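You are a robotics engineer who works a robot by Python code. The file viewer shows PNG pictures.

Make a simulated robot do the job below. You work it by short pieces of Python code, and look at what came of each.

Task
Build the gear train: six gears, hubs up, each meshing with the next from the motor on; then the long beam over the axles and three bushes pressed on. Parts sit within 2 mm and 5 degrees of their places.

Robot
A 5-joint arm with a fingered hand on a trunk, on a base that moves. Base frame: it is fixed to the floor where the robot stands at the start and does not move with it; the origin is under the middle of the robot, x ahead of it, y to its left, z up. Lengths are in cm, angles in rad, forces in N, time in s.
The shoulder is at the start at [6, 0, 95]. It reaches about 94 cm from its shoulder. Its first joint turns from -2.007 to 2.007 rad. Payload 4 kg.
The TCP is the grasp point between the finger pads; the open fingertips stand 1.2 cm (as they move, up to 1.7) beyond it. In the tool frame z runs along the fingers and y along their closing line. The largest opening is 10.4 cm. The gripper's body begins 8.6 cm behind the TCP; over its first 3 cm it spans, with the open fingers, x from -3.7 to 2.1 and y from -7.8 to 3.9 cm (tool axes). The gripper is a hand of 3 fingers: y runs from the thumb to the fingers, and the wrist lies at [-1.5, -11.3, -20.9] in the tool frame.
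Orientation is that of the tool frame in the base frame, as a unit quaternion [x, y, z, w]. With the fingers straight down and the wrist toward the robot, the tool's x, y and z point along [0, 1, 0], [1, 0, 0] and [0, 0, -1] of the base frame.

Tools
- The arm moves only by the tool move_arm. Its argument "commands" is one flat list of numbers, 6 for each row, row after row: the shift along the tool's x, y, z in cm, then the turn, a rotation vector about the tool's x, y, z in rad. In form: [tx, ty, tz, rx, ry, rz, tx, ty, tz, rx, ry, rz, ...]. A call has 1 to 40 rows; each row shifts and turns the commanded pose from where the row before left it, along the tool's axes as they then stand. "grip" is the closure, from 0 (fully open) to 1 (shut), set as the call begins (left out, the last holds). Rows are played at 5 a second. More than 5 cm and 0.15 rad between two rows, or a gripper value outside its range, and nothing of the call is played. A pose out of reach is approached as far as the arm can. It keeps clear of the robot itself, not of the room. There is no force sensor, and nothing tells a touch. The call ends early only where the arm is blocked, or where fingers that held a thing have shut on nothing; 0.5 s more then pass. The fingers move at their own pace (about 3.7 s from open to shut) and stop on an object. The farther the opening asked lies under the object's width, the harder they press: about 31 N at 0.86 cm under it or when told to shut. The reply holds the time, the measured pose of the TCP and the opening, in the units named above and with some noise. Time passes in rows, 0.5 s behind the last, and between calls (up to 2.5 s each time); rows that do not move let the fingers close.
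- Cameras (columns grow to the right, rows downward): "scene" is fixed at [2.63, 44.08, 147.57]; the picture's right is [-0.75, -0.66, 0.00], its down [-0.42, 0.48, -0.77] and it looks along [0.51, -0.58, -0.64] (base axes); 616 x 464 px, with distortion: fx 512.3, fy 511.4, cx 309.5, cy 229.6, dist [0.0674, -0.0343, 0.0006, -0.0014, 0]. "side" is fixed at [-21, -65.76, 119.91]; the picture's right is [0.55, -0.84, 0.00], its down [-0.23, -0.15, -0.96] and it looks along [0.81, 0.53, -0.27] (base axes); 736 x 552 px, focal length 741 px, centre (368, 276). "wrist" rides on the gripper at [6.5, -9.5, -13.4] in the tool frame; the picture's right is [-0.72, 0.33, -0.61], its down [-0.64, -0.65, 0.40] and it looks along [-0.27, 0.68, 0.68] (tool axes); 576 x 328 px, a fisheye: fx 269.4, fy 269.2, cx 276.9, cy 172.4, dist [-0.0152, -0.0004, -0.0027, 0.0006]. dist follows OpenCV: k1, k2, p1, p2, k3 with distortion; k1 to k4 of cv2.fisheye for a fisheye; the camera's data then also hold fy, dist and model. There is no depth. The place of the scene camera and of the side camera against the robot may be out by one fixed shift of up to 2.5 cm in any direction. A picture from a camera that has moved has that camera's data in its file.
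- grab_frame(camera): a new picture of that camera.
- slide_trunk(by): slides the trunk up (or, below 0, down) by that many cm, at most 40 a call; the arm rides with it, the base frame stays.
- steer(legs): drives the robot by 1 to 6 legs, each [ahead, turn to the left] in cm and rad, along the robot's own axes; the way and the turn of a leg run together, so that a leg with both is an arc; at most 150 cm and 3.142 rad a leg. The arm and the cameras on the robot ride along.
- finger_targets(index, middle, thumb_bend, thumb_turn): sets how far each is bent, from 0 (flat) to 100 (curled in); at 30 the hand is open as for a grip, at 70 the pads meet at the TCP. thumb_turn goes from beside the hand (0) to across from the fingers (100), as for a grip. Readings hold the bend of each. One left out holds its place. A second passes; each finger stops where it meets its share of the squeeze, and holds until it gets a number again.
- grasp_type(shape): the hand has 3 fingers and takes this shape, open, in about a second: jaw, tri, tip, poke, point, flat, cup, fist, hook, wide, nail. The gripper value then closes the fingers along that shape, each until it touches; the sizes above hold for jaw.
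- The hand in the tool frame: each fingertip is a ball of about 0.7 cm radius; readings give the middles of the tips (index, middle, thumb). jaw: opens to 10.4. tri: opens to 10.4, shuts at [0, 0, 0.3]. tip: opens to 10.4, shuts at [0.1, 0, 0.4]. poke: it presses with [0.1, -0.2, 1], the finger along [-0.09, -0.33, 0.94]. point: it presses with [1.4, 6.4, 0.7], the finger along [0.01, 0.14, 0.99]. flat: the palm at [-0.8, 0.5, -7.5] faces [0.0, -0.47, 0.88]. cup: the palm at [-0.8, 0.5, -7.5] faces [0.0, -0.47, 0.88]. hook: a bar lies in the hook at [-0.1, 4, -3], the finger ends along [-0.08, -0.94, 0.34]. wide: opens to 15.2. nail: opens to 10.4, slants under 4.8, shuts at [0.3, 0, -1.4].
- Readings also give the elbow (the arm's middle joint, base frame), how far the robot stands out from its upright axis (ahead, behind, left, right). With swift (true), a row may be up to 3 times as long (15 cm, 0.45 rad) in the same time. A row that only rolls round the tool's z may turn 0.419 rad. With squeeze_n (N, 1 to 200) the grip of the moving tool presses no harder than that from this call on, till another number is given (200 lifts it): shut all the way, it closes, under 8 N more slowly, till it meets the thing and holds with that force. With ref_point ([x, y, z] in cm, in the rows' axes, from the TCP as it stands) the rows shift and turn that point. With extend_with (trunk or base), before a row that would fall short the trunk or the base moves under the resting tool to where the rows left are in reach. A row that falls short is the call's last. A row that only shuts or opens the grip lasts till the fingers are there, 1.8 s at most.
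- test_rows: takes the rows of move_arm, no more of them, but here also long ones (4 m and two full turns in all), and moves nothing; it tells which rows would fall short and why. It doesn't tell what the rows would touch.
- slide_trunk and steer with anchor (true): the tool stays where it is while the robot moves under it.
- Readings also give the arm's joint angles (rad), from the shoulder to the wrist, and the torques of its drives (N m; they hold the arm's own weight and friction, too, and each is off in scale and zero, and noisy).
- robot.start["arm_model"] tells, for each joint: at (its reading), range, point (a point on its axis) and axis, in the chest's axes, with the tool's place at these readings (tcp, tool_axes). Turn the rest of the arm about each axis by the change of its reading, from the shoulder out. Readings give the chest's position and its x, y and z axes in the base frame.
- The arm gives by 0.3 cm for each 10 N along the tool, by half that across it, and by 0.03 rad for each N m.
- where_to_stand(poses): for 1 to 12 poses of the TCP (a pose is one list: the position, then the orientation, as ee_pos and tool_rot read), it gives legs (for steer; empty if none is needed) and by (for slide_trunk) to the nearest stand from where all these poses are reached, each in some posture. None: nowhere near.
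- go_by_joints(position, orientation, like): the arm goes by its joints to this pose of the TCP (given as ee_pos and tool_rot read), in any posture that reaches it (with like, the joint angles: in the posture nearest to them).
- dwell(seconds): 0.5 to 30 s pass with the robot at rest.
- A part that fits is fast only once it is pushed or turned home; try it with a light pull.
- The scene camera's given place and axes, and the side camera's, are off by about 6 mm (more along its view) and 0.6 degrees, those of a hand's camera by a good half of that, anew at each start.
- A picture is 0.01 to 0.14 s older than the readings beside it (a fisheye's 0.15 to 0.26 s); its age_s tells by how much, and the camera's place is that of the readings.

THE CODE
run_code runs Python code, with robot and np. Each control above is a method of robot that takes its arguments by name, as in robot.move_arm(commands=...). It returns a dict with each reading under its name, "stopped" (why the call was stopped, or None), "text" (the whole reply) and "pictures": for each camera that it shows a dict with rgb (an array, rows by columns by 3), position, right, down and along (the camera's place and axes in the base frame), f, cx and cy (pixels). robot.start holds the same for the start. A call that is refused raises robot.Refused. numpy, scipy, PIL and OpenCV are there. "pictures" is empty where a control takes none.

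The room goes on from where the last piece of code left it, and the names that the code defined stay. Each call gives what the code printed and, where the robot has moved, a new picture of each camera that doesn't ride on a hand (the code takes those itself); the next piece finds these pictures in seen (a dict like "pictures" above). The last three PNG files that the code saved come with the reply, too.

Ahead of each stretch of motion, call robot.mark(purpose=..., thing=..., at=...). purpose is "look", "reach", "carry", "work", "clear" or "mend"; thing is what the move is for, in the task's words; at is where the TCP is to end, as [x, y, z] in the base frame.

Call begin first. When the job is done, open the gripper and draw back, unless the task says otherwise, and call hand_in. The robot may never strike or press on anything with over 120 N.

Request:
begin()

```text
The code runs in /workdir/runs/start0.
t: 0.0
ee_pos: [29.97, -57.58, 101.84]
tool_rot: [0.983, 0.184, 0.0, 0.001]
finger_gap: 10.37
shape: jaw
bend: [30.0, 30.0, 30.0, 97.0]
fingertips: [[0.7, 5.82, 0.3], [-1.1, 5.91, 0.39], [-0.02, -5.87, 0.17]]
joint angles: [1.201, 0.36, 0.0, 1.389, 0.0, 0.749, 0.0]
joint torques: [-1.05, -15.8, -0.6, -8.33, 0.19, -0.6, 0.03]
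elbow: [11.84, -14.45, 125.35]
trunk travel left (down, up): [-46.3, 52.7]
robot x, y, heading: [-0.42, 0.24, -0.0]
stands out: [33.8, 28.6, 32.6, 65.4]
chest position: [0.02, 0.07, 94.89]
chest axes: [[1.0, 0.0, 0.0], [0.0, 1.0, 0.0001], [0.0, -0.0001, 1.0]]
at 0 s; pictures: scene, side
```

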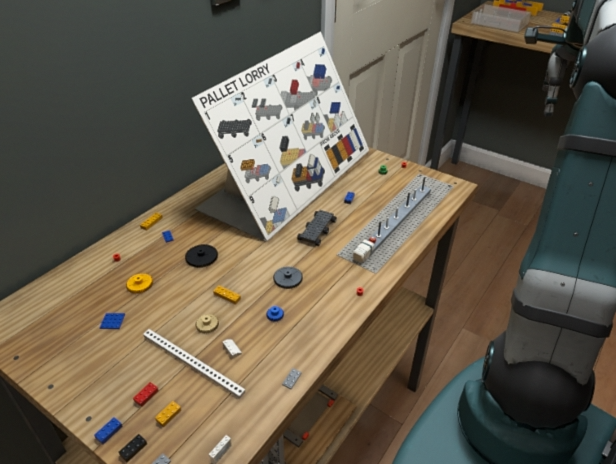

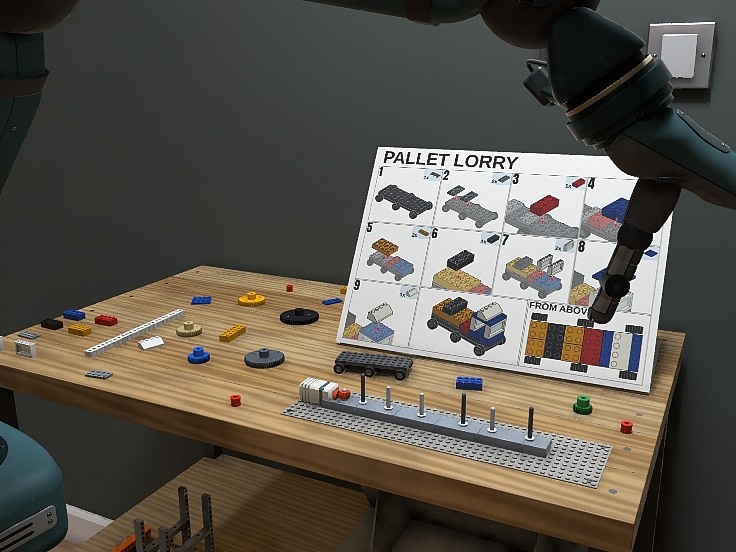

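```python
import cv2, json
from PIL import Image
s=robot.start
for k,v in s.items():
    if k!='pictures': print(k, v)
for c,p in s['pictures'].items():
    print(c,{k:(v if k!='rgb' else v.shape) for k,v in p.items()})
def crop(p,box,sc,name):
    a=p['rgb'] if isinstance(p,dict) else p
    x0,y0,x1,y1=box
    im=cv2.resize(np.ascontiguousarray(a[y0:y1,x0:x1]).astype(np.uint8),None,fx=sc,fy=sc,interpolation=cv2.INTER_CUBIC)
    Image.fromarray(im).save(name)
crop(s['pictures']['side'],(270,350,660,500),4,'a.png')
crop(s['pictures']['side'],(60,260,360,420),5,'b.png')
crop(s['pictures']['scene'],(320,150,480,310),7,'c.png')
```

```text
stopped None
text t: 0.0
ee_pos: [29.97, -57.58, 101.84]
tool_rot: [0.983, 0.184, 0.0, 0.001]
finger_gap: 10.37
shape: jaw
bend: [30.0, 30.0, 30.0, 97.0]
fingertips: [[0.7, 5.82, 0.3], [-1.1, 5.91, 0.39], [-0.02, -5.87, 0.17]]
joint angles: [1.201, 0.36, 0.0, 1.389, 0.0, 0.749, 0.0]
joint torques: [-1.05, -15.8, -0.6, -8.33, 0.19, -0.6, 0.03]
elbow: [11.84, -14.45, 125.35]
trunk travel left (down, up): [-46.3, 52.7]
robot x, y, heading: [-0.42, 0.24, -0.0]
stands out: [33.8, 28.6, 32.6, 65.4]
chest position: [0.02, 0.07, 94.89]
chest axes: [[1.0, 0.0, 0.0], [0.0, 1.0, 0.0001], [0.0, -0.0001, 1.0]]
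t 0.0
ee_pos [29.97, -57.58, 101.84]
tool_rot [0.983, 0.184, 0.0, 0.001]
finger_gap 10.37
shape jaw
bend [30.0, 30.0, 30.0, 97.0]
fingertips [[0.7, 5.82, 0.3], [-1.1, 5.91, 0.39], [-0.02, -5.87, 0.17]]
joint angles [1.201, 0.36, 0.0, 1.389, 0.0, 0.749, 0.0]
joint torques [-1.05, -15.8, -0.6, -8.33, 0.19, -0.6, 0.03]
elbow [11.84, -14.45, 125.35]
trunk travel left (down, up) [-46.3, 52.7]
robot x, y, heading [-0.42, 0.24, -0.0]
stands out [33.8, 28.6, 32.6, 65.4]
chest position [0.02, 0.07, 94.89]
chest axes [[1.0, 0.0, 0.0], [0.0, 1.0, 0.0001], [0.0, -0.0001, 1.0]]
arm_model {'at': [1.20096, 0.35901, 0.0, 1.38858, 0.0, 0.74805, -0.0007], 'range': [[-1.95477, 1.95477], [-0.31416, 2.70526], [0.0, 0.0], [0.03491, 2.56563], [0.0, 0.0], [-2.00713, 2.00713], [-3.00197, 3.00197]], 'point': [[6.0, 0.01, -9.99], [6.0, 0.01, 0.01], [7.29, -3.33, 9.54], [11.58, -14.37, 30.47], [15.85, -25.4, 32.15], [24.43, -47.53, 27.91], [25.96, -51.46, 22.32]], 'axis': [[0.0, -0.0001, -1.0], [0.9324, 0.3615, 0.0], [0.0, 0.0, 0.0], [0.9324, 0.3615, 0.0], [0.0, 0.0, 0.0], [0.9324, 0.3615, 0.0], [0.2176, -0.5613, -0.7985]], 'slides': [False, False, False, False, False, False, False], 'tcp': [29.94, -57.57, 6.99], 'tool_axes': [[0.9322, 0.362, -0.0004], [0.362, -0.9322, 0.0002], [-0.0003, -0.0003, -1.0]]}
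scene {'position': array([  2.63,  44.08, 147.57]), 'right': array([-0.7486, -0.663 ,  0.    ]), 'down': array([-0.4229,  0.4775, -0.7702]), 'along': array([ 0.5107, -0.5766, -0.6378]), 'f': 512.3, 'cx': 309.5, 'cy': 229.6, 'fy': 511.4, 'dist': array([ 0.0674, -0.0343,  0.0006, -0.0014,  0.    ]), 'model': 'radial', 'age_s': 0.075, 'rgb': (464, 616, 3)}
wrist {'position': array([ 32.65, -46.49, 115.33]), 'right': array([-0.5519, -0.5648,  0.6135]), 'down': array([-0.8339,  0.3767, -0.4033]), 'along': array([-0.0032, -0.7343, -0.6789]), 'f': 269.4, 'cx': 276.9, 'cy': 172.4, 'fy': 269.2, 'dist': array([-0.0152, -0.0004, -0.0027,  0.0006]), 'model': 'fisheye', 'age_s': 0.202, 'rgb': (328, 576, 3)}
side {'position': array([-21.  , -65.76, 119.91]), 'right': array([ 0.5458, -0.8379,  0.    ]), 'down': array([-0.2286, -0.1489, -0.9621]), 'along': array([ 0.8062,  0.5251, -0.2728]), 'f': 741.4, 'cx': 368.0, 'cy': 276.0, 'age_s': 0.114, 'rgb': (552, 736, 3)}
at 0 s; pictures: a.png, b.png, c.png
```

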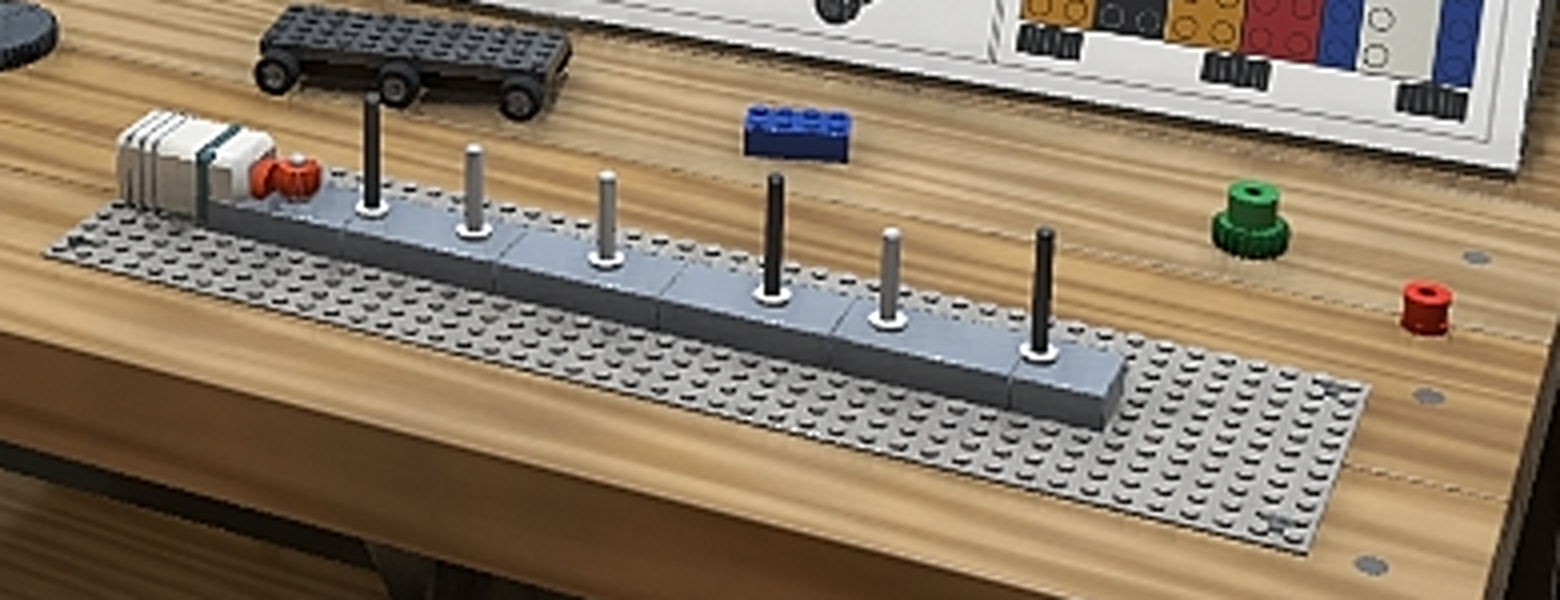

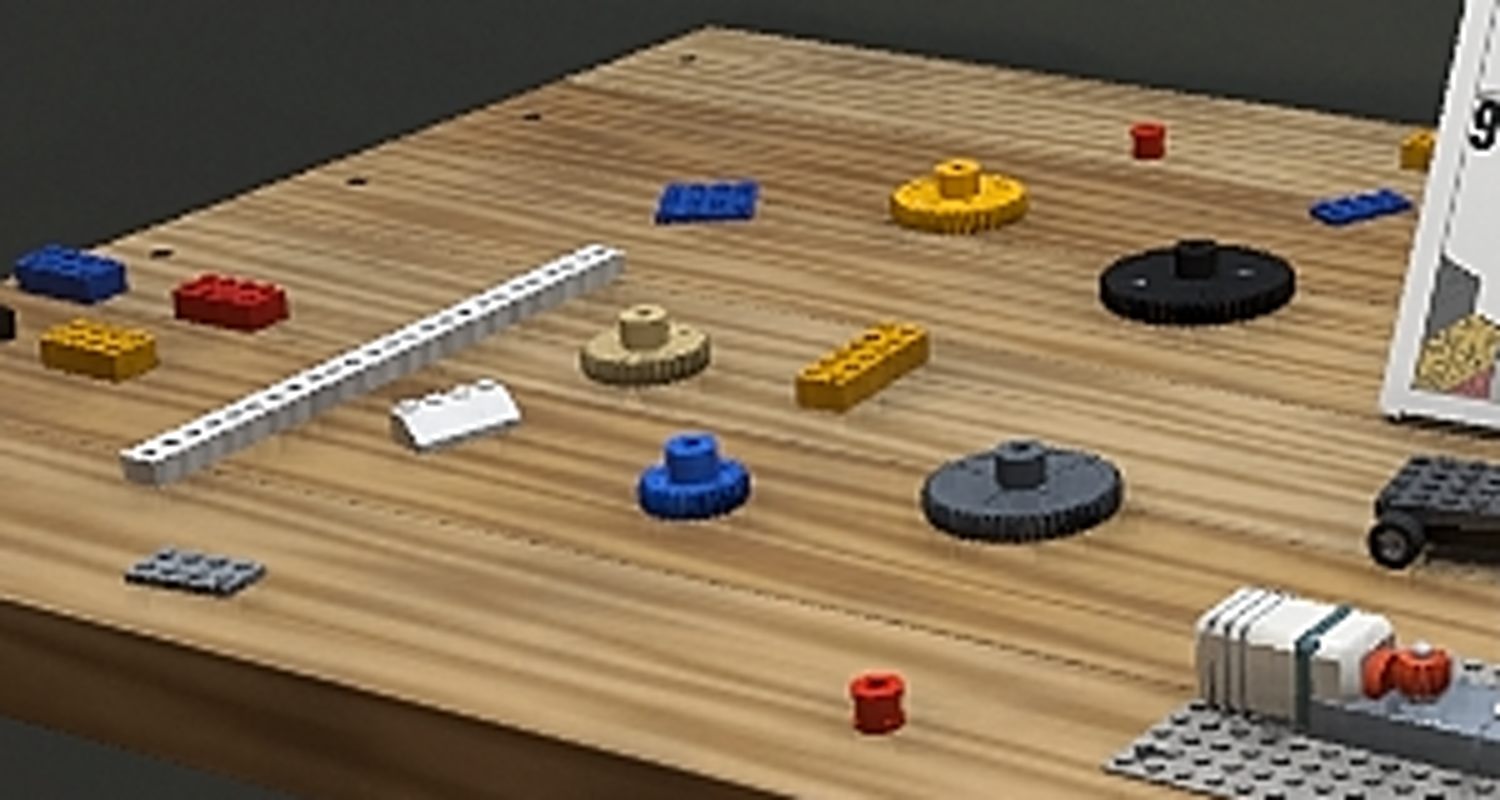

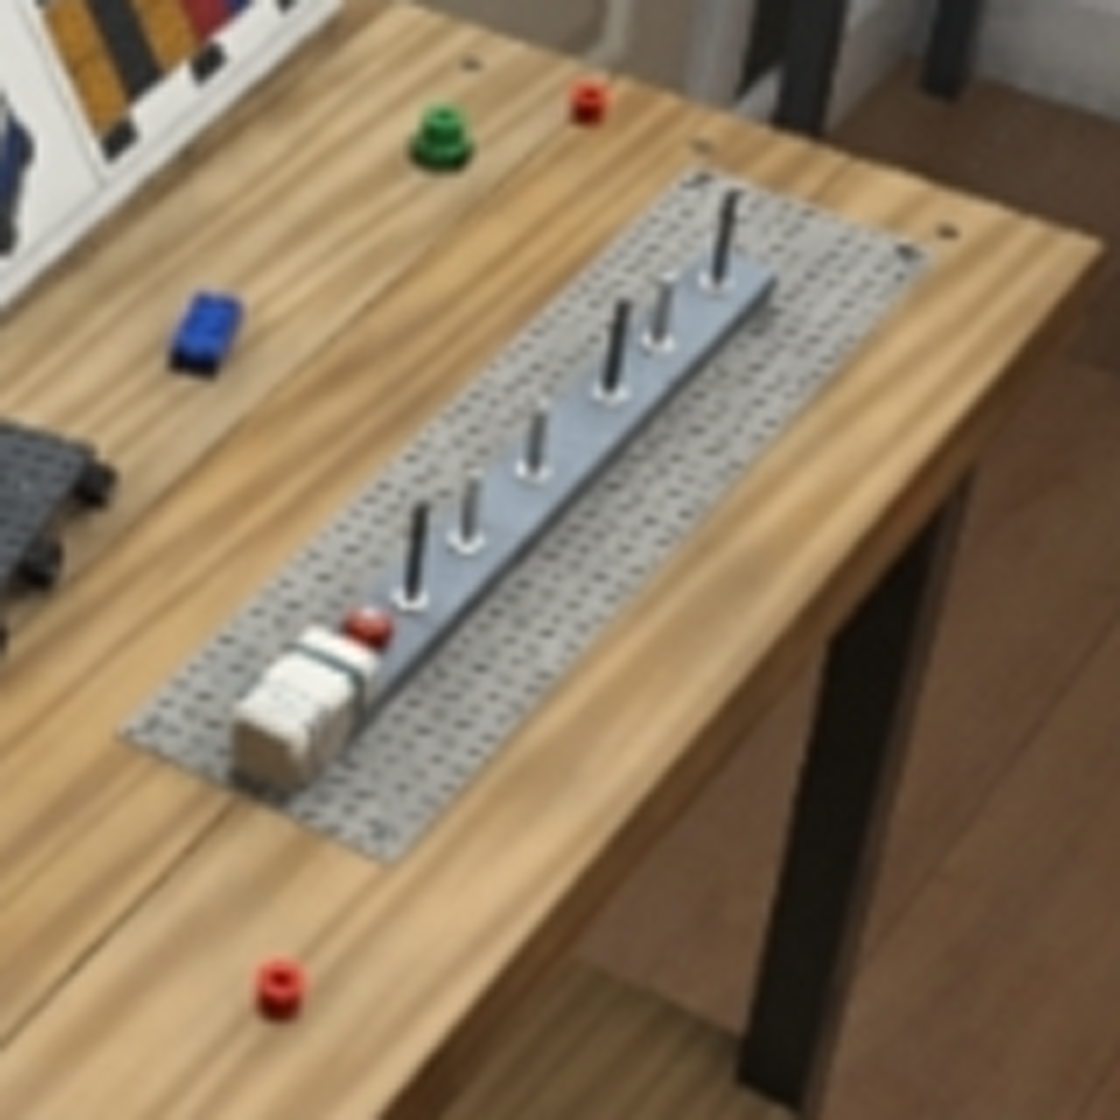

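```python
import time
def grab(cam,n=1):
    acc=None
    for i in range(n):
        r=robot.grab_frame(camera=cam)
        p=r['pictures'][cam]
        a=p['rgb'].astype(np.float32)
        if acc is None: acc=a; ps=[p]
        else: acc=acc+a; ps.append(p)
    q=dict(p); q['rgb']=acc/n
    for k in ('position','right','down','along'):
        q[k]=np.mean([x[k] for x in ps],0)
    q['r']=r
    return q
t0=time.time()
S0=grab('scene',8); D0=grab('side',8); W0=grab('wrist',4)
print(time.time()-t0)
print(W0['r']['text'])
def crop(p,box,sc,name,grid=0):
    a=p['rgb'] if isinstance(p,dict) else p
    if box is None: box=(0,0,a.shape[1],a.shape[0])
    x0,y0,x1,y1=box
    im=cv2.resize(np.ascontiguousarray(a[y0:y1,x0:x1]).astype(np.float32),None,fx=sc,fy=sc,interpolation=cv2.INTER_CUBIC)
    im=np.clip(im,0,255).astype(np.uint8)
    if grid:
        for x in range((x0//grid+1)*grid,x1,grid):
            X=int((x-x0+0.5)*sc); cv2.line(im,(X,0),(X,8),(255,0,255),1); cv2.putText(im,str(x),(X-12,20),0,0.4,(255,0,255),1)
        for y in range((y0//grid+1)*grid,y1,grid):
            Y=int((y-y0+0.5)*sc); cv2.line(im,(0,Y),(8,Y),(255,0,255),1); cv2.putText(im,str(y),(10,Y+4),0,0.4,(255,0,255),1)
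    if name: Image.fromarray(im).save(name)
    return im
crop(W0,None,2.5,'a.png')
crop(S0,(90,220,320,410),6,'b.png',20)
crop(D0,(290,360,570,470),6,'c.png',20)
```

```text
11.86440134048462
taken
at 0 s; pictures: a.png, b.png, c.png
```

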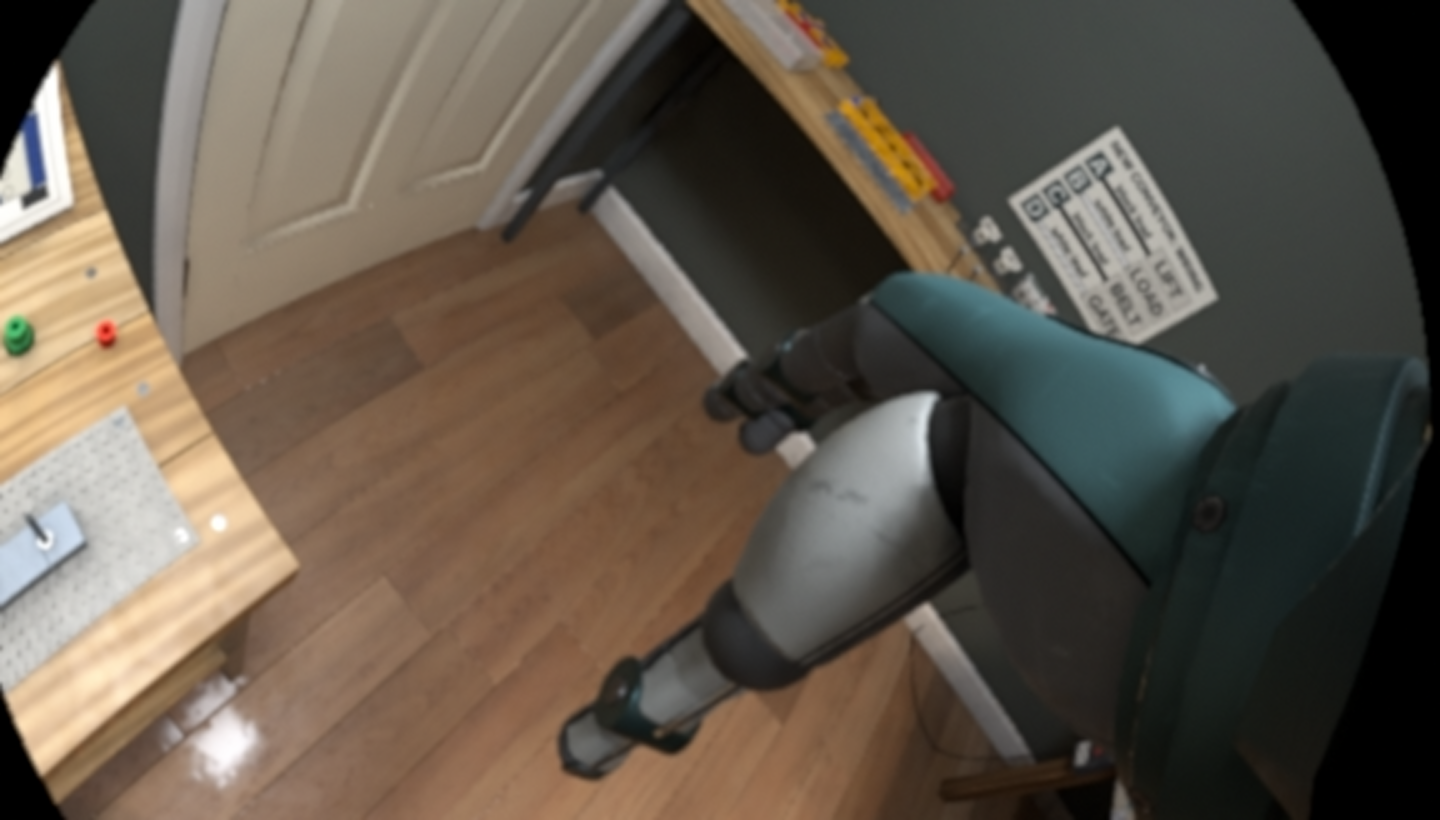

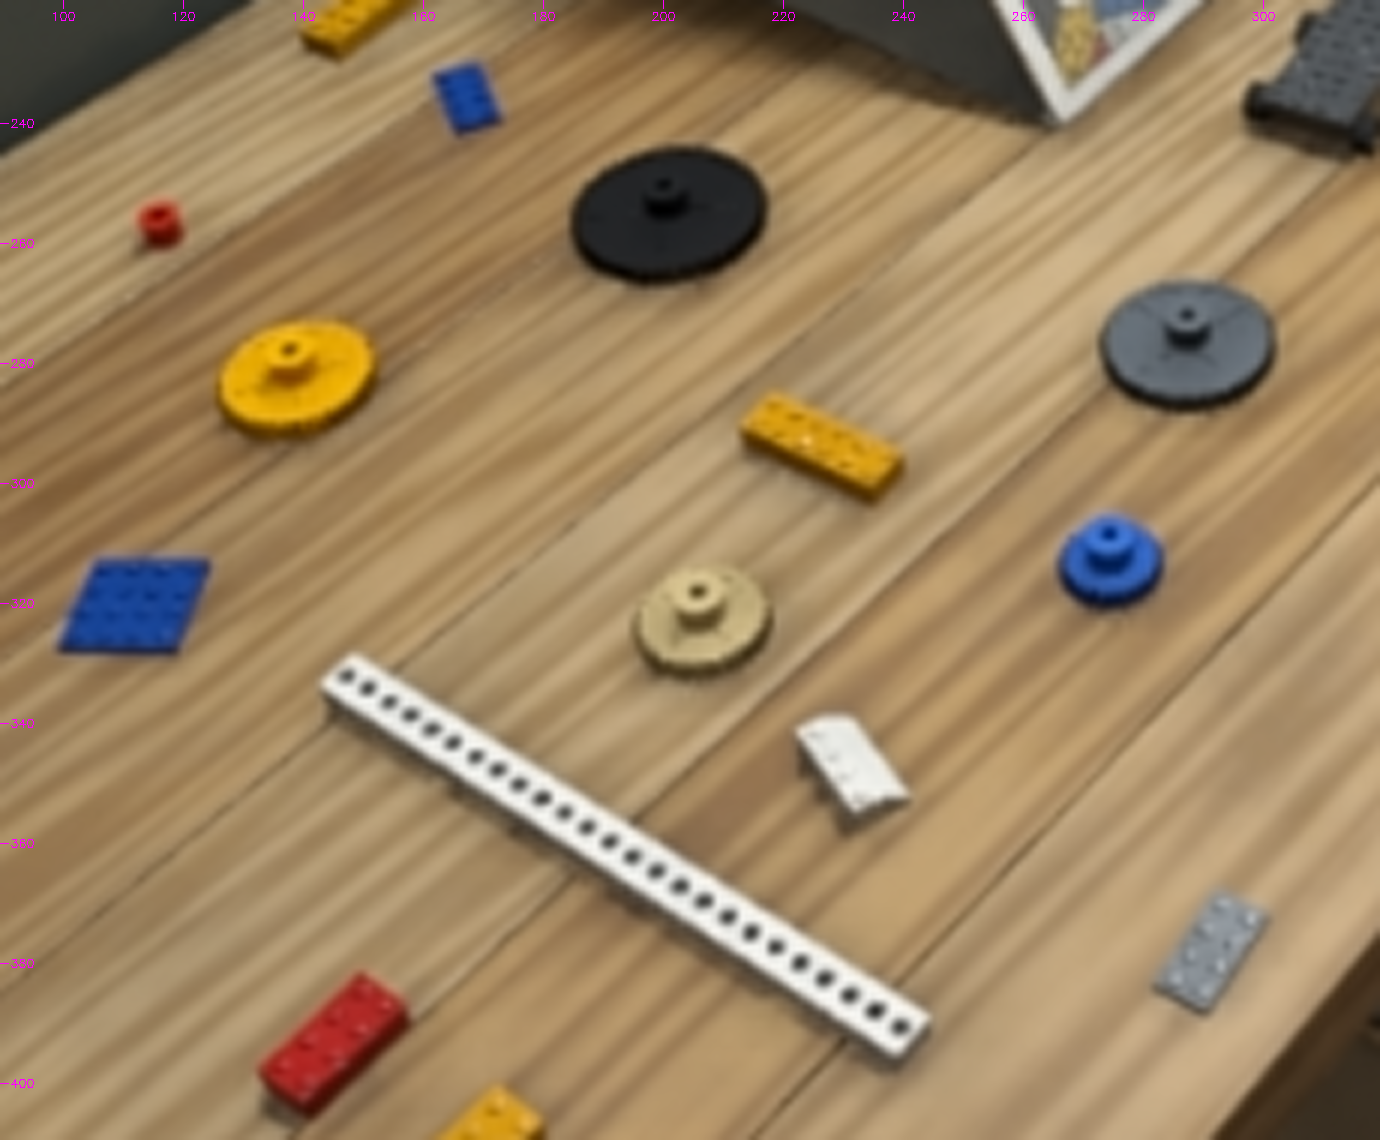

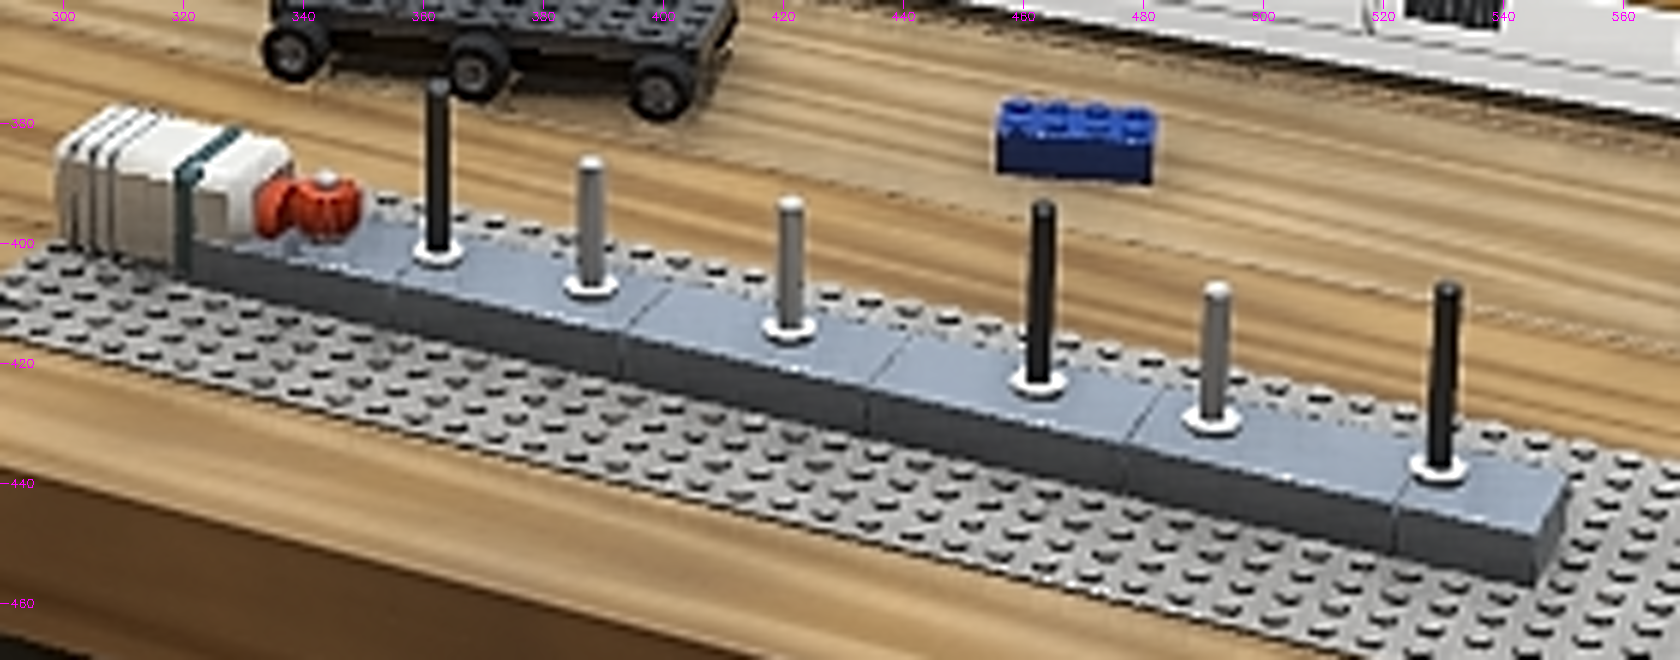

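```python
from scipy.spatial.transform import Rotation as Rot
from scipy.optimize import least_squares
np.set_printoptions(precision=3,suppress=True,linewidth=160)
def camR(p):
    R=np.array([p['right'],p['down'],p['along']],float)
    u,_,vt=np.linalg.svd(R); return u@vt
def proj(p,X):
    X=np.atleast_2d(np.array(X,float))
    Y=(X-p['position'])@camR(p).T
    fx=p['f']; fy=p.get('fy',fx); m=p.get('model')
    if m=='fisheye':
        k=p['dist']; r=np.hypot(Y[:,0],Y[:,1]); th=np.arctan2(r,Y[:,2])
        td=th*(1+k[0]*th**2+k[1]*th**4+k[2]*th**6+k[3]*th**8)
        x=Y[:,0]/np.maximum(r,1e-9)*td; y=Y[:,1]/np.maximum(r,1e-9)*td
    else:
        x=Y[:,0]/Y[:,2]; y=Y[:,1]/Y[:,2]
        if m=='radial':
            k1,k2,p1,p2,k3=p['dist']; r2=x*x+y*y; d=1+k1*r2+k2*r2**2+k3*r2**3
            x,y=x*d+2*p1*x*y+p2*(r2+2*x*x), y*d+p1*(r2+2*y*y)+2*p2*x*y
    return np.stack([fx*x+p['cx'],fy*y+p['cy']],1)
def ray(p,uv):
    uv=np.array(uv,float); fx=p['f']; fy=p.get('fy',fx); m=p.get('model')
    x=(uv[0]-p['cx'])/fx; y=(uv[1]-p['cy'])/fy
    if m=='fisheye':
        k=p['dist']; td=np.hypot(x,y); th=td
        for i in range(20): th=td/(1+k[0]*th**2+k[1]*th**4+k[2]*th**6+k[3]*th**8)
        d=np.array([x/max(td,1e-9)*np.sin(th),y/max(td,1e-9)*np.sin(th),np.cos(th)])
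    elif m=='radial':
        K=np.array([[fx,0,p['cx']],[0,fy,p['cy']],[0,0,1]])
        q=cv2.undistortPoints(uv.reshape(1,1,2),K,np.array(p['dist'],float)).ravel(); d=np.array([q[0],q[1],1])
    else: d=np.array([x,y,1])
    d=camR(p).T@d
    return np.array(p['position'],float),d/np.linalg.norm(d)
def tri(obs):
    A=np.zeros((3,3)); b=np.zeros(3); rs=[ray(p,uv) for p,uv in obs]
    for o,d in rs:
        M=np.eye(3)-np.outer(d,d); A+=M; b+=M@o
    X=np.linalg.solve(A,b)
    return X,[float(np.linalg.norm(np.cross(X-o,d))) for o,d in rs]
def onz(p,uv,z):
    o,d=ray(p,uv); return o+d*(z-o[2])/d[2]
def un(box,sc): return lambda X,Y:(box[0]+X/sc-0.5,box[1]+Y/sc-0.5)
dc=un((290,360),6); sc_=un((320,150),7); sb=un((90,220),6); db=un((60,260),5); da=un((270,350),4)
F={
'pin':(sc_(370,615),dc(325,178)),
'a1t':(sc_(420,505),dc(438,82)),'a1b':(sc_(410,598),dc(438,252)),
'a2t':(sc_(474,475),dc(591,161)),'a2b':(sc_(466,540),dc(591,286)),
'a3t':(sc_(543,405),dc(791,202)),'a3b':(sc_(533,467),dc(789,327)),
'a4t':(sc_(624,302),dc(1043,205)),'a4b':(sc_(610,390),dc(1038,381)),
'a5t':(sc_(667,278),dc(1217,288)),'a5b':(sc_(656,341),dc(1211,419)),
'a6t':(sc_(731,195),dc(1448,287)),'a6b':(sc_(715,280),dc(1438,467)),
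'green':(sc_(443,116),da(1253,189)),
'bushR':(sc_(589,94),da(1428,291)),
'bushM':(sc_(281,975),db(878,682)),
'bushL':(sb(158,214),db(1148,128)),
'yellow':(sb(290,350),db(959,166)),
'black':(sb(663,185),db(1196,246)),
'tan':(sb(697,592),db(644,313)),
'blue':(sb(1109,533),db(691,442)),
'grey':(sb(1187,315),db(1021,447)),
'beam0':(sb(346,676),db(598,252)),
'beam1':(sb(900,1027),db(148,453)),
}
P0={}
for k,(a,b) in F.items():
    X,e=tri([(S0,a),(D0,b)]); P0[k]=X; print(k,X,np.round(e,2))
for i in range(1,6): print(np.linalg.norm(P0[f'a{i+1}b']-P0[f'a{i}b']))
print(np.linalg.norm((P0['pin']-P0['a1b'])[:2]),np.linalg.norm(P0['beam0']-P0['beam1']))
for k,uv in (('green',(17/2.5,324/2.5)),('bushR',(106/2.5,329/2.5)),('a6b',(45/2.5,540/2.5)),('a6t',(29/2.5,518/2.5))):
    print(k,proj(W0,P0[k]),uv)
```

```text
pin [ 43.489 -20.194  83.695] [0.27 0.27]
a1t [ 43.779 -22.577  86.084] [0.35 0.35]
a1b [ 43.771 -22.61   82.639] [0.29 0.29]
a2t [ 44.101 -25.771  85.108] [0.37 0.37]
a2b [ 44.113 -25.822  82.62 ] [0.31 0.31]
a3t [ 44.501 -29.802  85.121] [0.38 0.38]
a3b [ 44.546 -29.842  82.687] [0.3 0.3]
a4t [ 44.996 -34.585  86.036] [0.43 0.43]
a4b [ 45.028 -34.634  82.66 ] [0.36 0.36]
a5t [ 45.4   -37.765  85.074] [0.46 0.46]
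a5b [ 45.428 -37.795  82.604] [0.39 0.39]
a6t [ 45.793 -41.773  85.952] [0.5 0.5]
a6b [ 45.847 -41.818  82.617] [0.43 0.43]
green [ 57.557 -43.656  82.981] [0.51 0.51]
bushR [ 55.35  -49.189  82.198] [0.56 0.56]
bushM [37.683 -8.687 82.302] [0.15 0.15]
bushL [76.833 14.68  82.493] [0.06 0.06]
yellow [68.07  15.727 83.148] [0.08 0.08]
black [65.765  3.848 83.069] [0.13 0.13]
tan [51.986 13.84  83.055] [0.05 0.05]
blue [45.139  4.946 83.051] [0.09 0.09]
grey [49.585 -2.847 83.025] [0.19 0.19]
beam0 [57.292 21.452 82.175] [0.04 0.04]
beam1 [38.356 18.93  82.076] [0.05 0.05]
3.2310637638652118
4.0434155351419045
4.816082996388829
3.1873077892517054
4.044283409229482
2.4319809030422563 19.103382348352746
green [[  0.619 120.201]] (6.8, 129.6)
bushR [[ 37.972 122.247]] (42.4, 131.6)
a6b [[ 10.455 207.469]] (18.0, 216.0)
a6t [[  3.181 198.503]] (11.6, 207.2)
at 0 s; pictures: none, as the robot has not moved
```

```python
# gear diameters from side picture widths
for k,(w,sc) in dict(yellow=(1028-891,5),black=(1296-1100,5),tan=(711-581,5),blue=(751-638,5),grey=(1123-922,5),green=(1290-1212,4),bushM=(906-851,5),pin=(361-288,6),a3t=(25,6)).items():
    X=P0[k]; v=X-D0['position']; z=v@D0['along']; x=v@D0['right']
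    print(k, round(w/sc*z/741.4*z/np.hypot(x,z),2))
for n,uv in dict(fr=(477,184),bl=(0,299),fl=(205,455),l1=(0,366),l2=(110,463),br=(228,166)).items(): print(n,onz(S0,uv,81.25))
for n,uv in dict(bl=(201,265),l=(0,340),f=(0,366),fr=(637,519),br=(686,333)).items(): print(n,onz(D0,uv,81.25))
rs=[robot.grab_frame(camera='wrist') for i in range(6)]
print(rs[0].keys())
for r in rs: print(r['pictures']['wrist']['position'],r['pictures']['wrist']['along'].tolist())
print(np.std([r['pictures']['wrist']['rgb'].astype(float) for r in rs],0).mean())
print([m for m in dir(robot) if not m.startswith('_')])
```

```text
yellow 4.55
black 6.14
tan 3.77
blue 2.99
grey 5.37
green 2.15
bushM 1.28
pin 1.41
a3t 0.46
fr [ 38.123 -53.096  81.25 ]
bl [83.011 33.178 81.25 ]
fl [35.188 27.97  81.25 ]
l1 [69.237 39.21  81.25 ]
l2 [43.618 36.613 81.25 ]
br [ 86.013 -20.819  81.25 ]
bl [81.675 41.318 81.25 ]
l [35.005 35.076 81.25 ]
f [29.36  25.825 81.25 ]
fr [ 40.084 -54.436  81.25 ]
br [ 93.016 -48.564  81.25 ]
dict_keys(['stopped', 'text', 'taken', 'pictures'])
[ 32.65 -46.49 115.33] [-0.0032, -0.7343, -0.6789]
[ 32.65 -46.49 115.33] [-0.0032, -0.7343, -0.6789]
[ 32.65 -46.49 115.33] [-0.0032, -0.7343, -0.6789]
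[ 32.65 -46.49 115.33] [-0.0032, -0.7343, -0.6789]
[ 32.65 -46.49 115.33] [-0.0032, -0.7343, -0.6789]
[ 32.65 -46.49 115.33] [-0.0032, -0.7343, -0.6789]
2.5657199649478533
['Refused', 'start']
at 0 s; pictures: none, as the robot has not moved
```

```python
AM=robot.start['arm_model']
BASE=np.array([0.,0.,0.])  # x,y,heading
def shoulder(): return BASE[:2]+6*np.array([np.cos(BASE[2]),np.sin(BASE[2])])
def Rdown(yaw):
    c,s=np.cos(yaw),np.sin(yaw)
    return np.array([[-s,c,0],[c,s,0],[0,0,-1.]]).T
def yaw_at(p):
    d=np.array(p[:2])-shoulder(); return np.arctan2(d[1],d[0])-np.arcsin(1.5/np.linalg.norm(d))
def Rat(p): return Rdown(yaw_at(p))
def fk(q,chest,axes=np.eye(3)):
    R=np.eye(3); t=np.zeros(3)
    for i in range(7):
        ax=np.array(AM['axis'][i])
        if not ax.any(): continue
        Ri=Rot.from_rotvec(ax/np.linalg.norm(ax)*(q[i]-AM['at'][i])).as_matrix(); pt=np.array(AM['point'][i])
        t=t+R@(pt-Ri@pt); R=R@Ri
    A=np.array(axes).T
    return np.array(chest)+A@(R@np.array(AM['tcp'])+t), A@R@np.array(AM['tool_axes']).T
def pose(r): return np.array(r['ee_pos'],float),Rot.from_quat(r['tool_rot']).as_matrix()
p,R=pose(robot.start)
CAM_T=R.T@(W0['position']-p); CAM_R=camR(W0)@R
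print(CAM_T,CAM_R)
def wcam(p,R,T=None,CR=None):
    T=CAM_T if T is None else T; CR=CAM_R if CR is None else CR
    q={k:W0[k] for k in ('f','fy','cx','cy','dist','model')}
    q['position']=p+R@T; A=CR@R.T; q['right'],q['down'],q['along']=A
    return q
CMD=[p.copy(),Rat(p)]
def rows_for(pts,start=None,Rs=None):
    p,R=start or CMD; rows=[]
    for i,q in enumerate(pts):
        Rq=Rat(q) if Rs is None else Rs[i]
        rows+=list(R.T@(q-p))+list(Rot.from_matrix(R.T@Rq).as_rotvec()); p,R=np.array(q),Rq
    return [float(x) for x in rows],[p,R]
def path(ways,v=4.0,acc=1.2,p0=None,blend=3.0):
    W=[np.array(CMD[0] if p0 is None else p0,float)]+[np.array(w,float) for w in ways]
    D=[W[0]]
    for i in range(1,len(W)-1):
        a,b=W[i]-W[i-1],W[i+1]-W[i]; la,lb=np.linalg.norm(a),np.linalg.norm(b)
        A=W[i]-a/la*min(blend,la/2); B=W[i]+b/lb*min(blend,lb/2)
        D+=[(1-t)**2*A+2*t*(1-t)*W[i]+t*t*B for t in np.linspace(0,1,12)]
    D.append(W[-1]); D=np.array(D)
    s=np.r_[0,np.cumsum(np.linalg.norm(np.diff(D,axis=0),axis=1))]; L=s[-1]
    n=1
    while True:
        st=np.minimum(v,acc*np.minimum(np.arange(n)+0.6,np.arange(n)[::-1]+0.6))
        if st.sum()>=L: break
        n+=1
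    u=np.cumsum(st)/st.sum()*L
    return [np.array([np.interp(x,s,D[:,j]) for j in range(3)]) for x in u]
for c in ([39,-40,95],[40,-30,94],[44,-8,94],[51,12,90]):
    q=wcam(np.array(c,float),Rat(c)); print(c,[ (k,proj(q,X)[0].round().astype(int).tolist()) for k,X in P0.items() if 0<proj(q,X)[0][0]<576 and 0<proj(q,X)[0][1]<328])
rows,_=rows_for(path([[40,-36,95],[52,13.8,84]]))
print(robot.test_rows(commands=rows)['text'])
```

```text
[  6.505  -9.343 -13.511] [[-0.719  0.328 -0.613]
 [-0.641 -0.654  0.402]
 [-0.268  0.682  0.68 ]]
[39, -40, 95] [('a1t', [11, 238]), ('a1b', [21, 245]), ('a2t', [45, 230]), ('a2b', [50, 236]), ('a3t', [87, 217]), ('a3b', [87, 224]), ('a4t', [137, 199]), ('a4b', [132, 210]), ('a5t', [165, 193]), ('a5b', [159, 201]), ('a6t', [203, 180]), ('a6b', [192, 191]), ('green', [181, 102]), ('bushR', [219, 119])]
[40, -30, 94] [('pin', [99, 223]), ('a1t', [128, 211]), ('a1b', [123, 222]), ('a2t', [160, 210]), ('a2b', [154, 217]), ('a3t', [200, 204]), ('a3b', [191, 210]), ('a4t', [245, 194]), ('a4b', [230, 204]), ('a5t', [263, 193]), ('a5b', [251, 200]), ('a6t', [292, 186]), ('a6b', [276, 195]), ('green', [267, 119]), ('bushR', [294, 138])]
[44, -8, 94] [('pin', [299, 290]), ('a1t', [328, 289]), ('a1b', [308, 292]), ('a2t', [339, 293]), ('a2b', [325, 295]), ('a3t', [358, 295]), ('a3b', [344, 297]), ('a4t', [381, 296]), ('a4b', [363, 298]), ('a5t', [386, 297]), ('a5b', [374, 299]), ('a6t', [402, 297]), ('a6b', [386, 300]), ('green', [391, 242]), ('bushR', [401, 260]), ('bushM', [191, 316]), ('bushL', [154, 3]), ('yellow', [121, 17]), ('black', [179, 64]), ('tan', [57, 91]), ('blue', [87, 184]), ('grey', [174, 183]), ('beam0', [43, 44])]
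[51, 12, 90] [('bushL', [313, 119]), ('yellow', [286, 133]), ('black', [335, 214]), ('tan', [214, 223]), ('beam0', [196, 135]), ('beam1', [52, 280])]
every row is in reach
fingertips at the last pose, as now bent (base frame): [[57.4, 15.9, 83.8], [58.0, 14.3, 83.7], [46.3, 12.3, 83.9]]
at 0 s; pictures: scene, side
```

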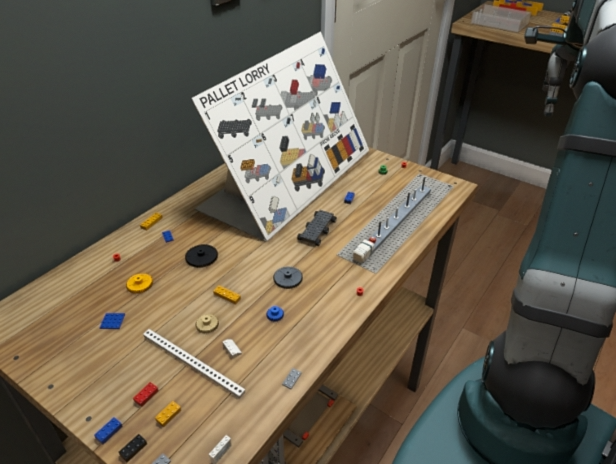

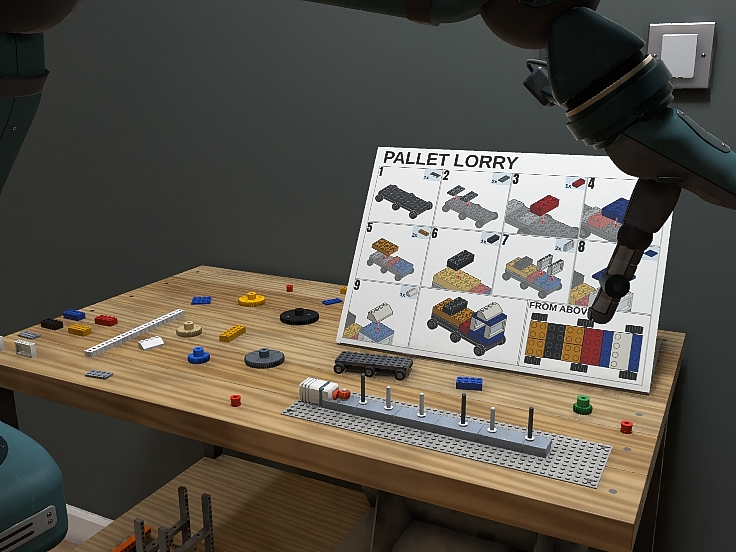

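```python
LOG=[]; LAST=None
def play(pts,Rs=None,quiet=False,**kw):
    global CMD,LAST
    rows,end=rows_for(pts,Rs=Rs)
    r=robot.move_arm(commands=rows,**kw)
    CMD=end; LAST=r; LOG.append((end[0].copy(),end[1].copy(),{k:v for k,v in r.items() if k!='pictures'}))
    if not quiet or r['stopped']: rep(r)
    return r
def rep(r):
    p,R=pose(r); pf,Rf=fk(r['joint angles'],r['chest position'],r['chest axes'])
    print('t',r['t'],'cmd',CMD[0],'meas-cmd',p-CMD[0],'rot',Rot.from_matrix(R@CMD[1].T).as_rotvec(),'gap',r['finger_gap'],'stop',r['stopped'])
    print('   tips',r['fingertips'],'bend',r['bend'],'tq',r['joint torques'],'chest',r['chest position'])
    if r['stopped']: print(r['text'])
def go(ways,v=4.0,acc=1.2,blend=3.0,**kw): return play(path(ways,v,acc,blend=blend),**kw)
SH={}
def shot(name,cams=('wrist','side','scene'),n=3):
    d={c:grab(c,n) for c in cams}; d['r']=LAST; d['cmd']=[CMD[0].copy(),CMD[1].copy()]; SH[name]=d; return d
robot.mark(purpose='reach',thing='tan gear',at=[52,13.8,83.3])
r=go([[40,-38,94]],grip=0.72)
print(r['text']); print(r['pictures'].keys())
d=shot('w1'); p,R=pose(r); print(R.T@(d['wrist']['position']-p))
crop(d['wrist'],None,2.5,'a.png',20)
```

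```text
t 2.2 cmd [ 40. -38.  94.] meas-cmd [-0.13 -0.03  0.12] rot [-0.004  0.001 -0.   ] gap 2.98 stop None
   tips [[0.54, 2.14, 0.37], [-1.18, 2.17, 0.45], [0.01, -2.31, 0.32]] bend [59.0, 59.0, 58.0, 100.0] tq [-1.57, -10.33, -0.6, -8.1, 0.19, -0.52, 0.07] chest [0.02, 0.08, 94.89]
t: 2.2
ee_pos: [39.87, -38.03, 94.12]
tool_rot: [0.939, 0.343, -0.001, 0.002]
finger_gap: 2.98
shape: jaw
bend: [59.0, 59.0, 58.0, 100.0]
fingertips: [[0.54, 2.14, 0.37], [-1.18, 2.17, 0.45], [0.01, -2.31, 0.32]]
joint angles: [0.873, 0.082, 0.0, 1.983, 0.0, 0.429, -0.003]
joint torques: [-1.57, -10.33, -0.6, -8.1, 0.19, -0.52, 0.07]
elbow: [10.04, -5.04, 128.79]
joints allow a turn about the tool's z of: [0.0, 0.0]
trunk travel left (down, up): [-46.3, 52.7]
robot x, y, heading: [-0.42, 0.24, -0.0]
stands out: [44.2, 28.6, 32.6, 43.9]
chest position: [0.02, 0.08, 94.89]
chest axes: [[1.0, 0.0, 0.0], [0.0, 1.0, 0.0], [0.0, 0.0, 1.0]]
dict_keys([])
[  6.442  -9.467 -13.53 ]
at 2 s; pictures: scene, side, a.png
```

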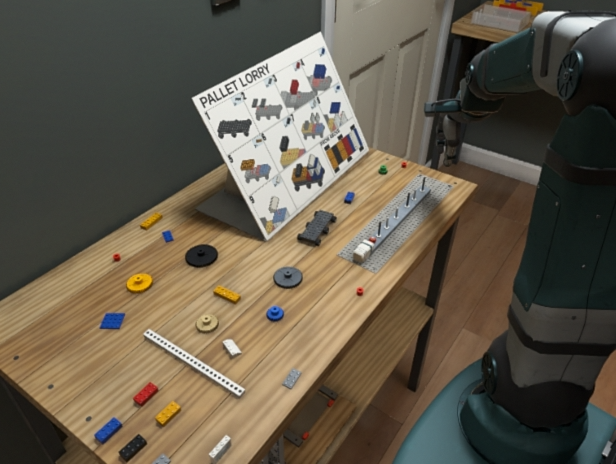

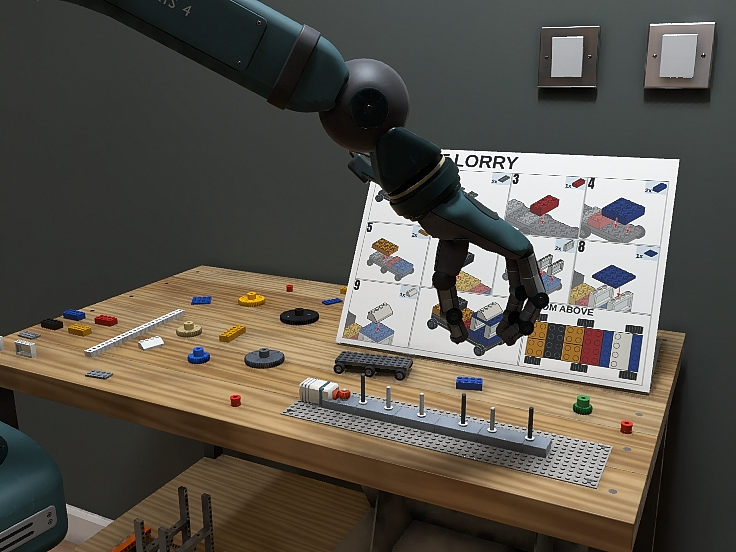

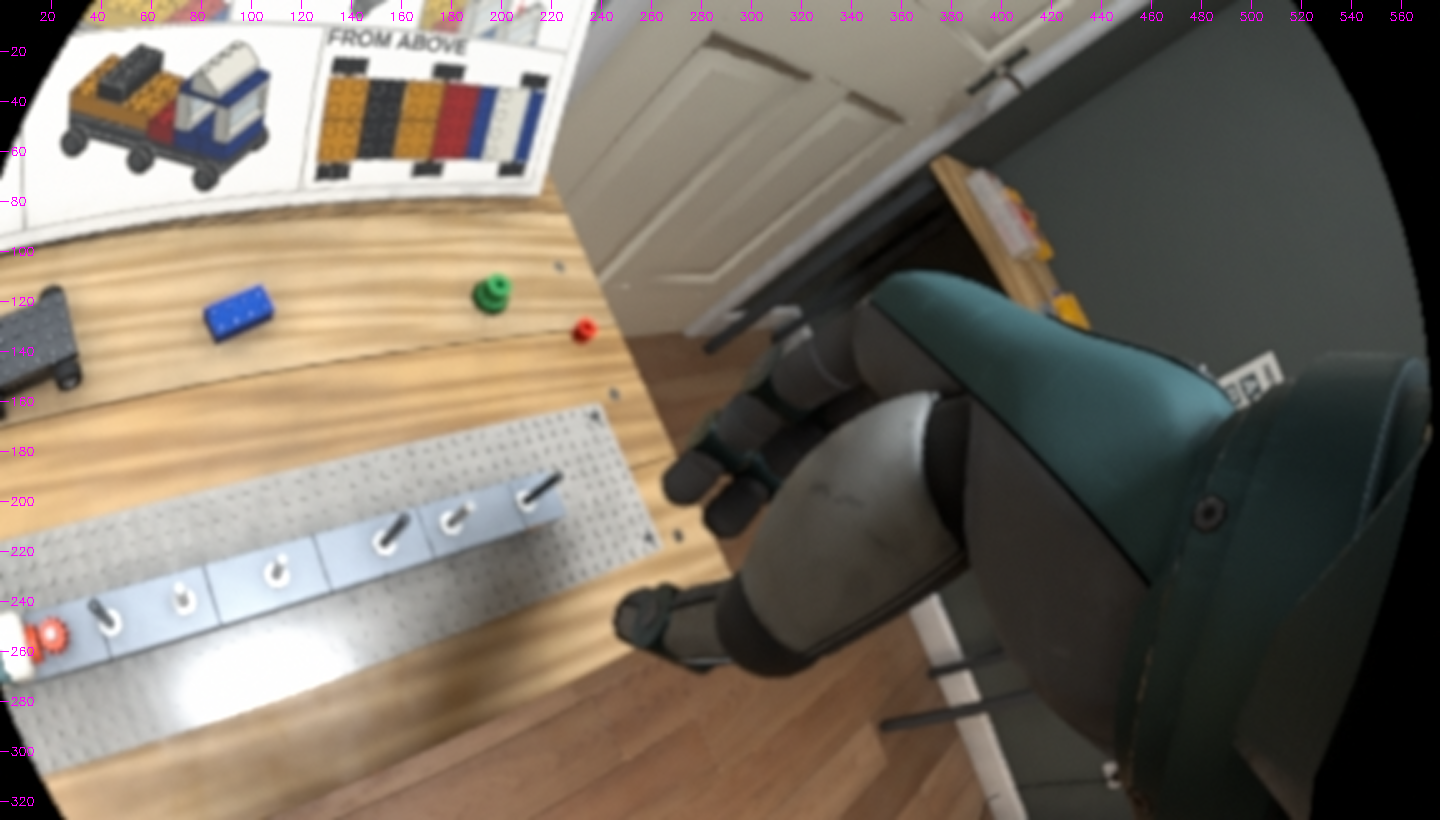

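```python
d=SH['w1']; r=d['r']
def cmpcam(d):
    r=d['r']; w=d['wrist']
    for n,(p,R) in dict(meas=pose(r),fk=fk(r['joint angles'],r['chest position'],r['chest axes']),cmd=d['cmd']).items():
        print(n,p,R.T@(w['position']-p),Rot.from_matrix(CAM_R.T@camR(w)@R).as_rotvec()*1000)
SH['w0']=dict(wrist=W0,side=D0,scene=S0,r=robot.start,cmd=[np.array(robot.start['ee_pos']),Rat(robot.start['ee_pos'])])
cmpcam(SH['w0']); cmpcam(d)
g=dict(d['side']); g['rgb']=255*(g['rgb']/255)**0.6
crop(g,(410,230,570,370),7,'b.png',10)
crop(d['wrist'],(0,150,280,290),6,'a.png',10)
crop(d['wrist'],(170,90,290,230),7,'c.png',10)
p,R=pose(r); T=p+np.array(r['fingertips'])@R.T
print(proj(d['side'],T),proj(d['scene'],T),proj(d['wrist'],T))
```

```text
meas [ 29.97 -57.58 101.84] [  6.505  -9.343 -13.511] [0. 0. 0.]
fk [ 29.952 -57.48  101.783] [  6.489  -9.303 -13.526] [4.233 0.431 0.276]
cmd [ 29.97 -57.58 101.84] [  6.513  -9.368 -13.49 ] [ 1.966  0.368 -0.336]
meas [ 39.87 -38.03  94.12] [  6.442  -9.467 -13.53 ] [ 2.193 -1.898  0.86 ]
fk [ 39.86  -37.932  93.981] [  6.403  -9.404 -13.647] [ 3.458 -0.456  1.111]
cmd [ 40. -38.  94.] [  6.367  -9.569 -13.6  ] [5.264 1.356 0.837]
[[492.843 347.546]
 [498.291 354.889]
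 [448.922 351.296]] [[440.579 154.936]
 [449.239 155.256]
 [447.364 166.955]] [[270.427 198.476]
 [287.075 212.914]
 [252.535 254.483]]
at 2 s; pictures: b.png, a.png, c.png
```

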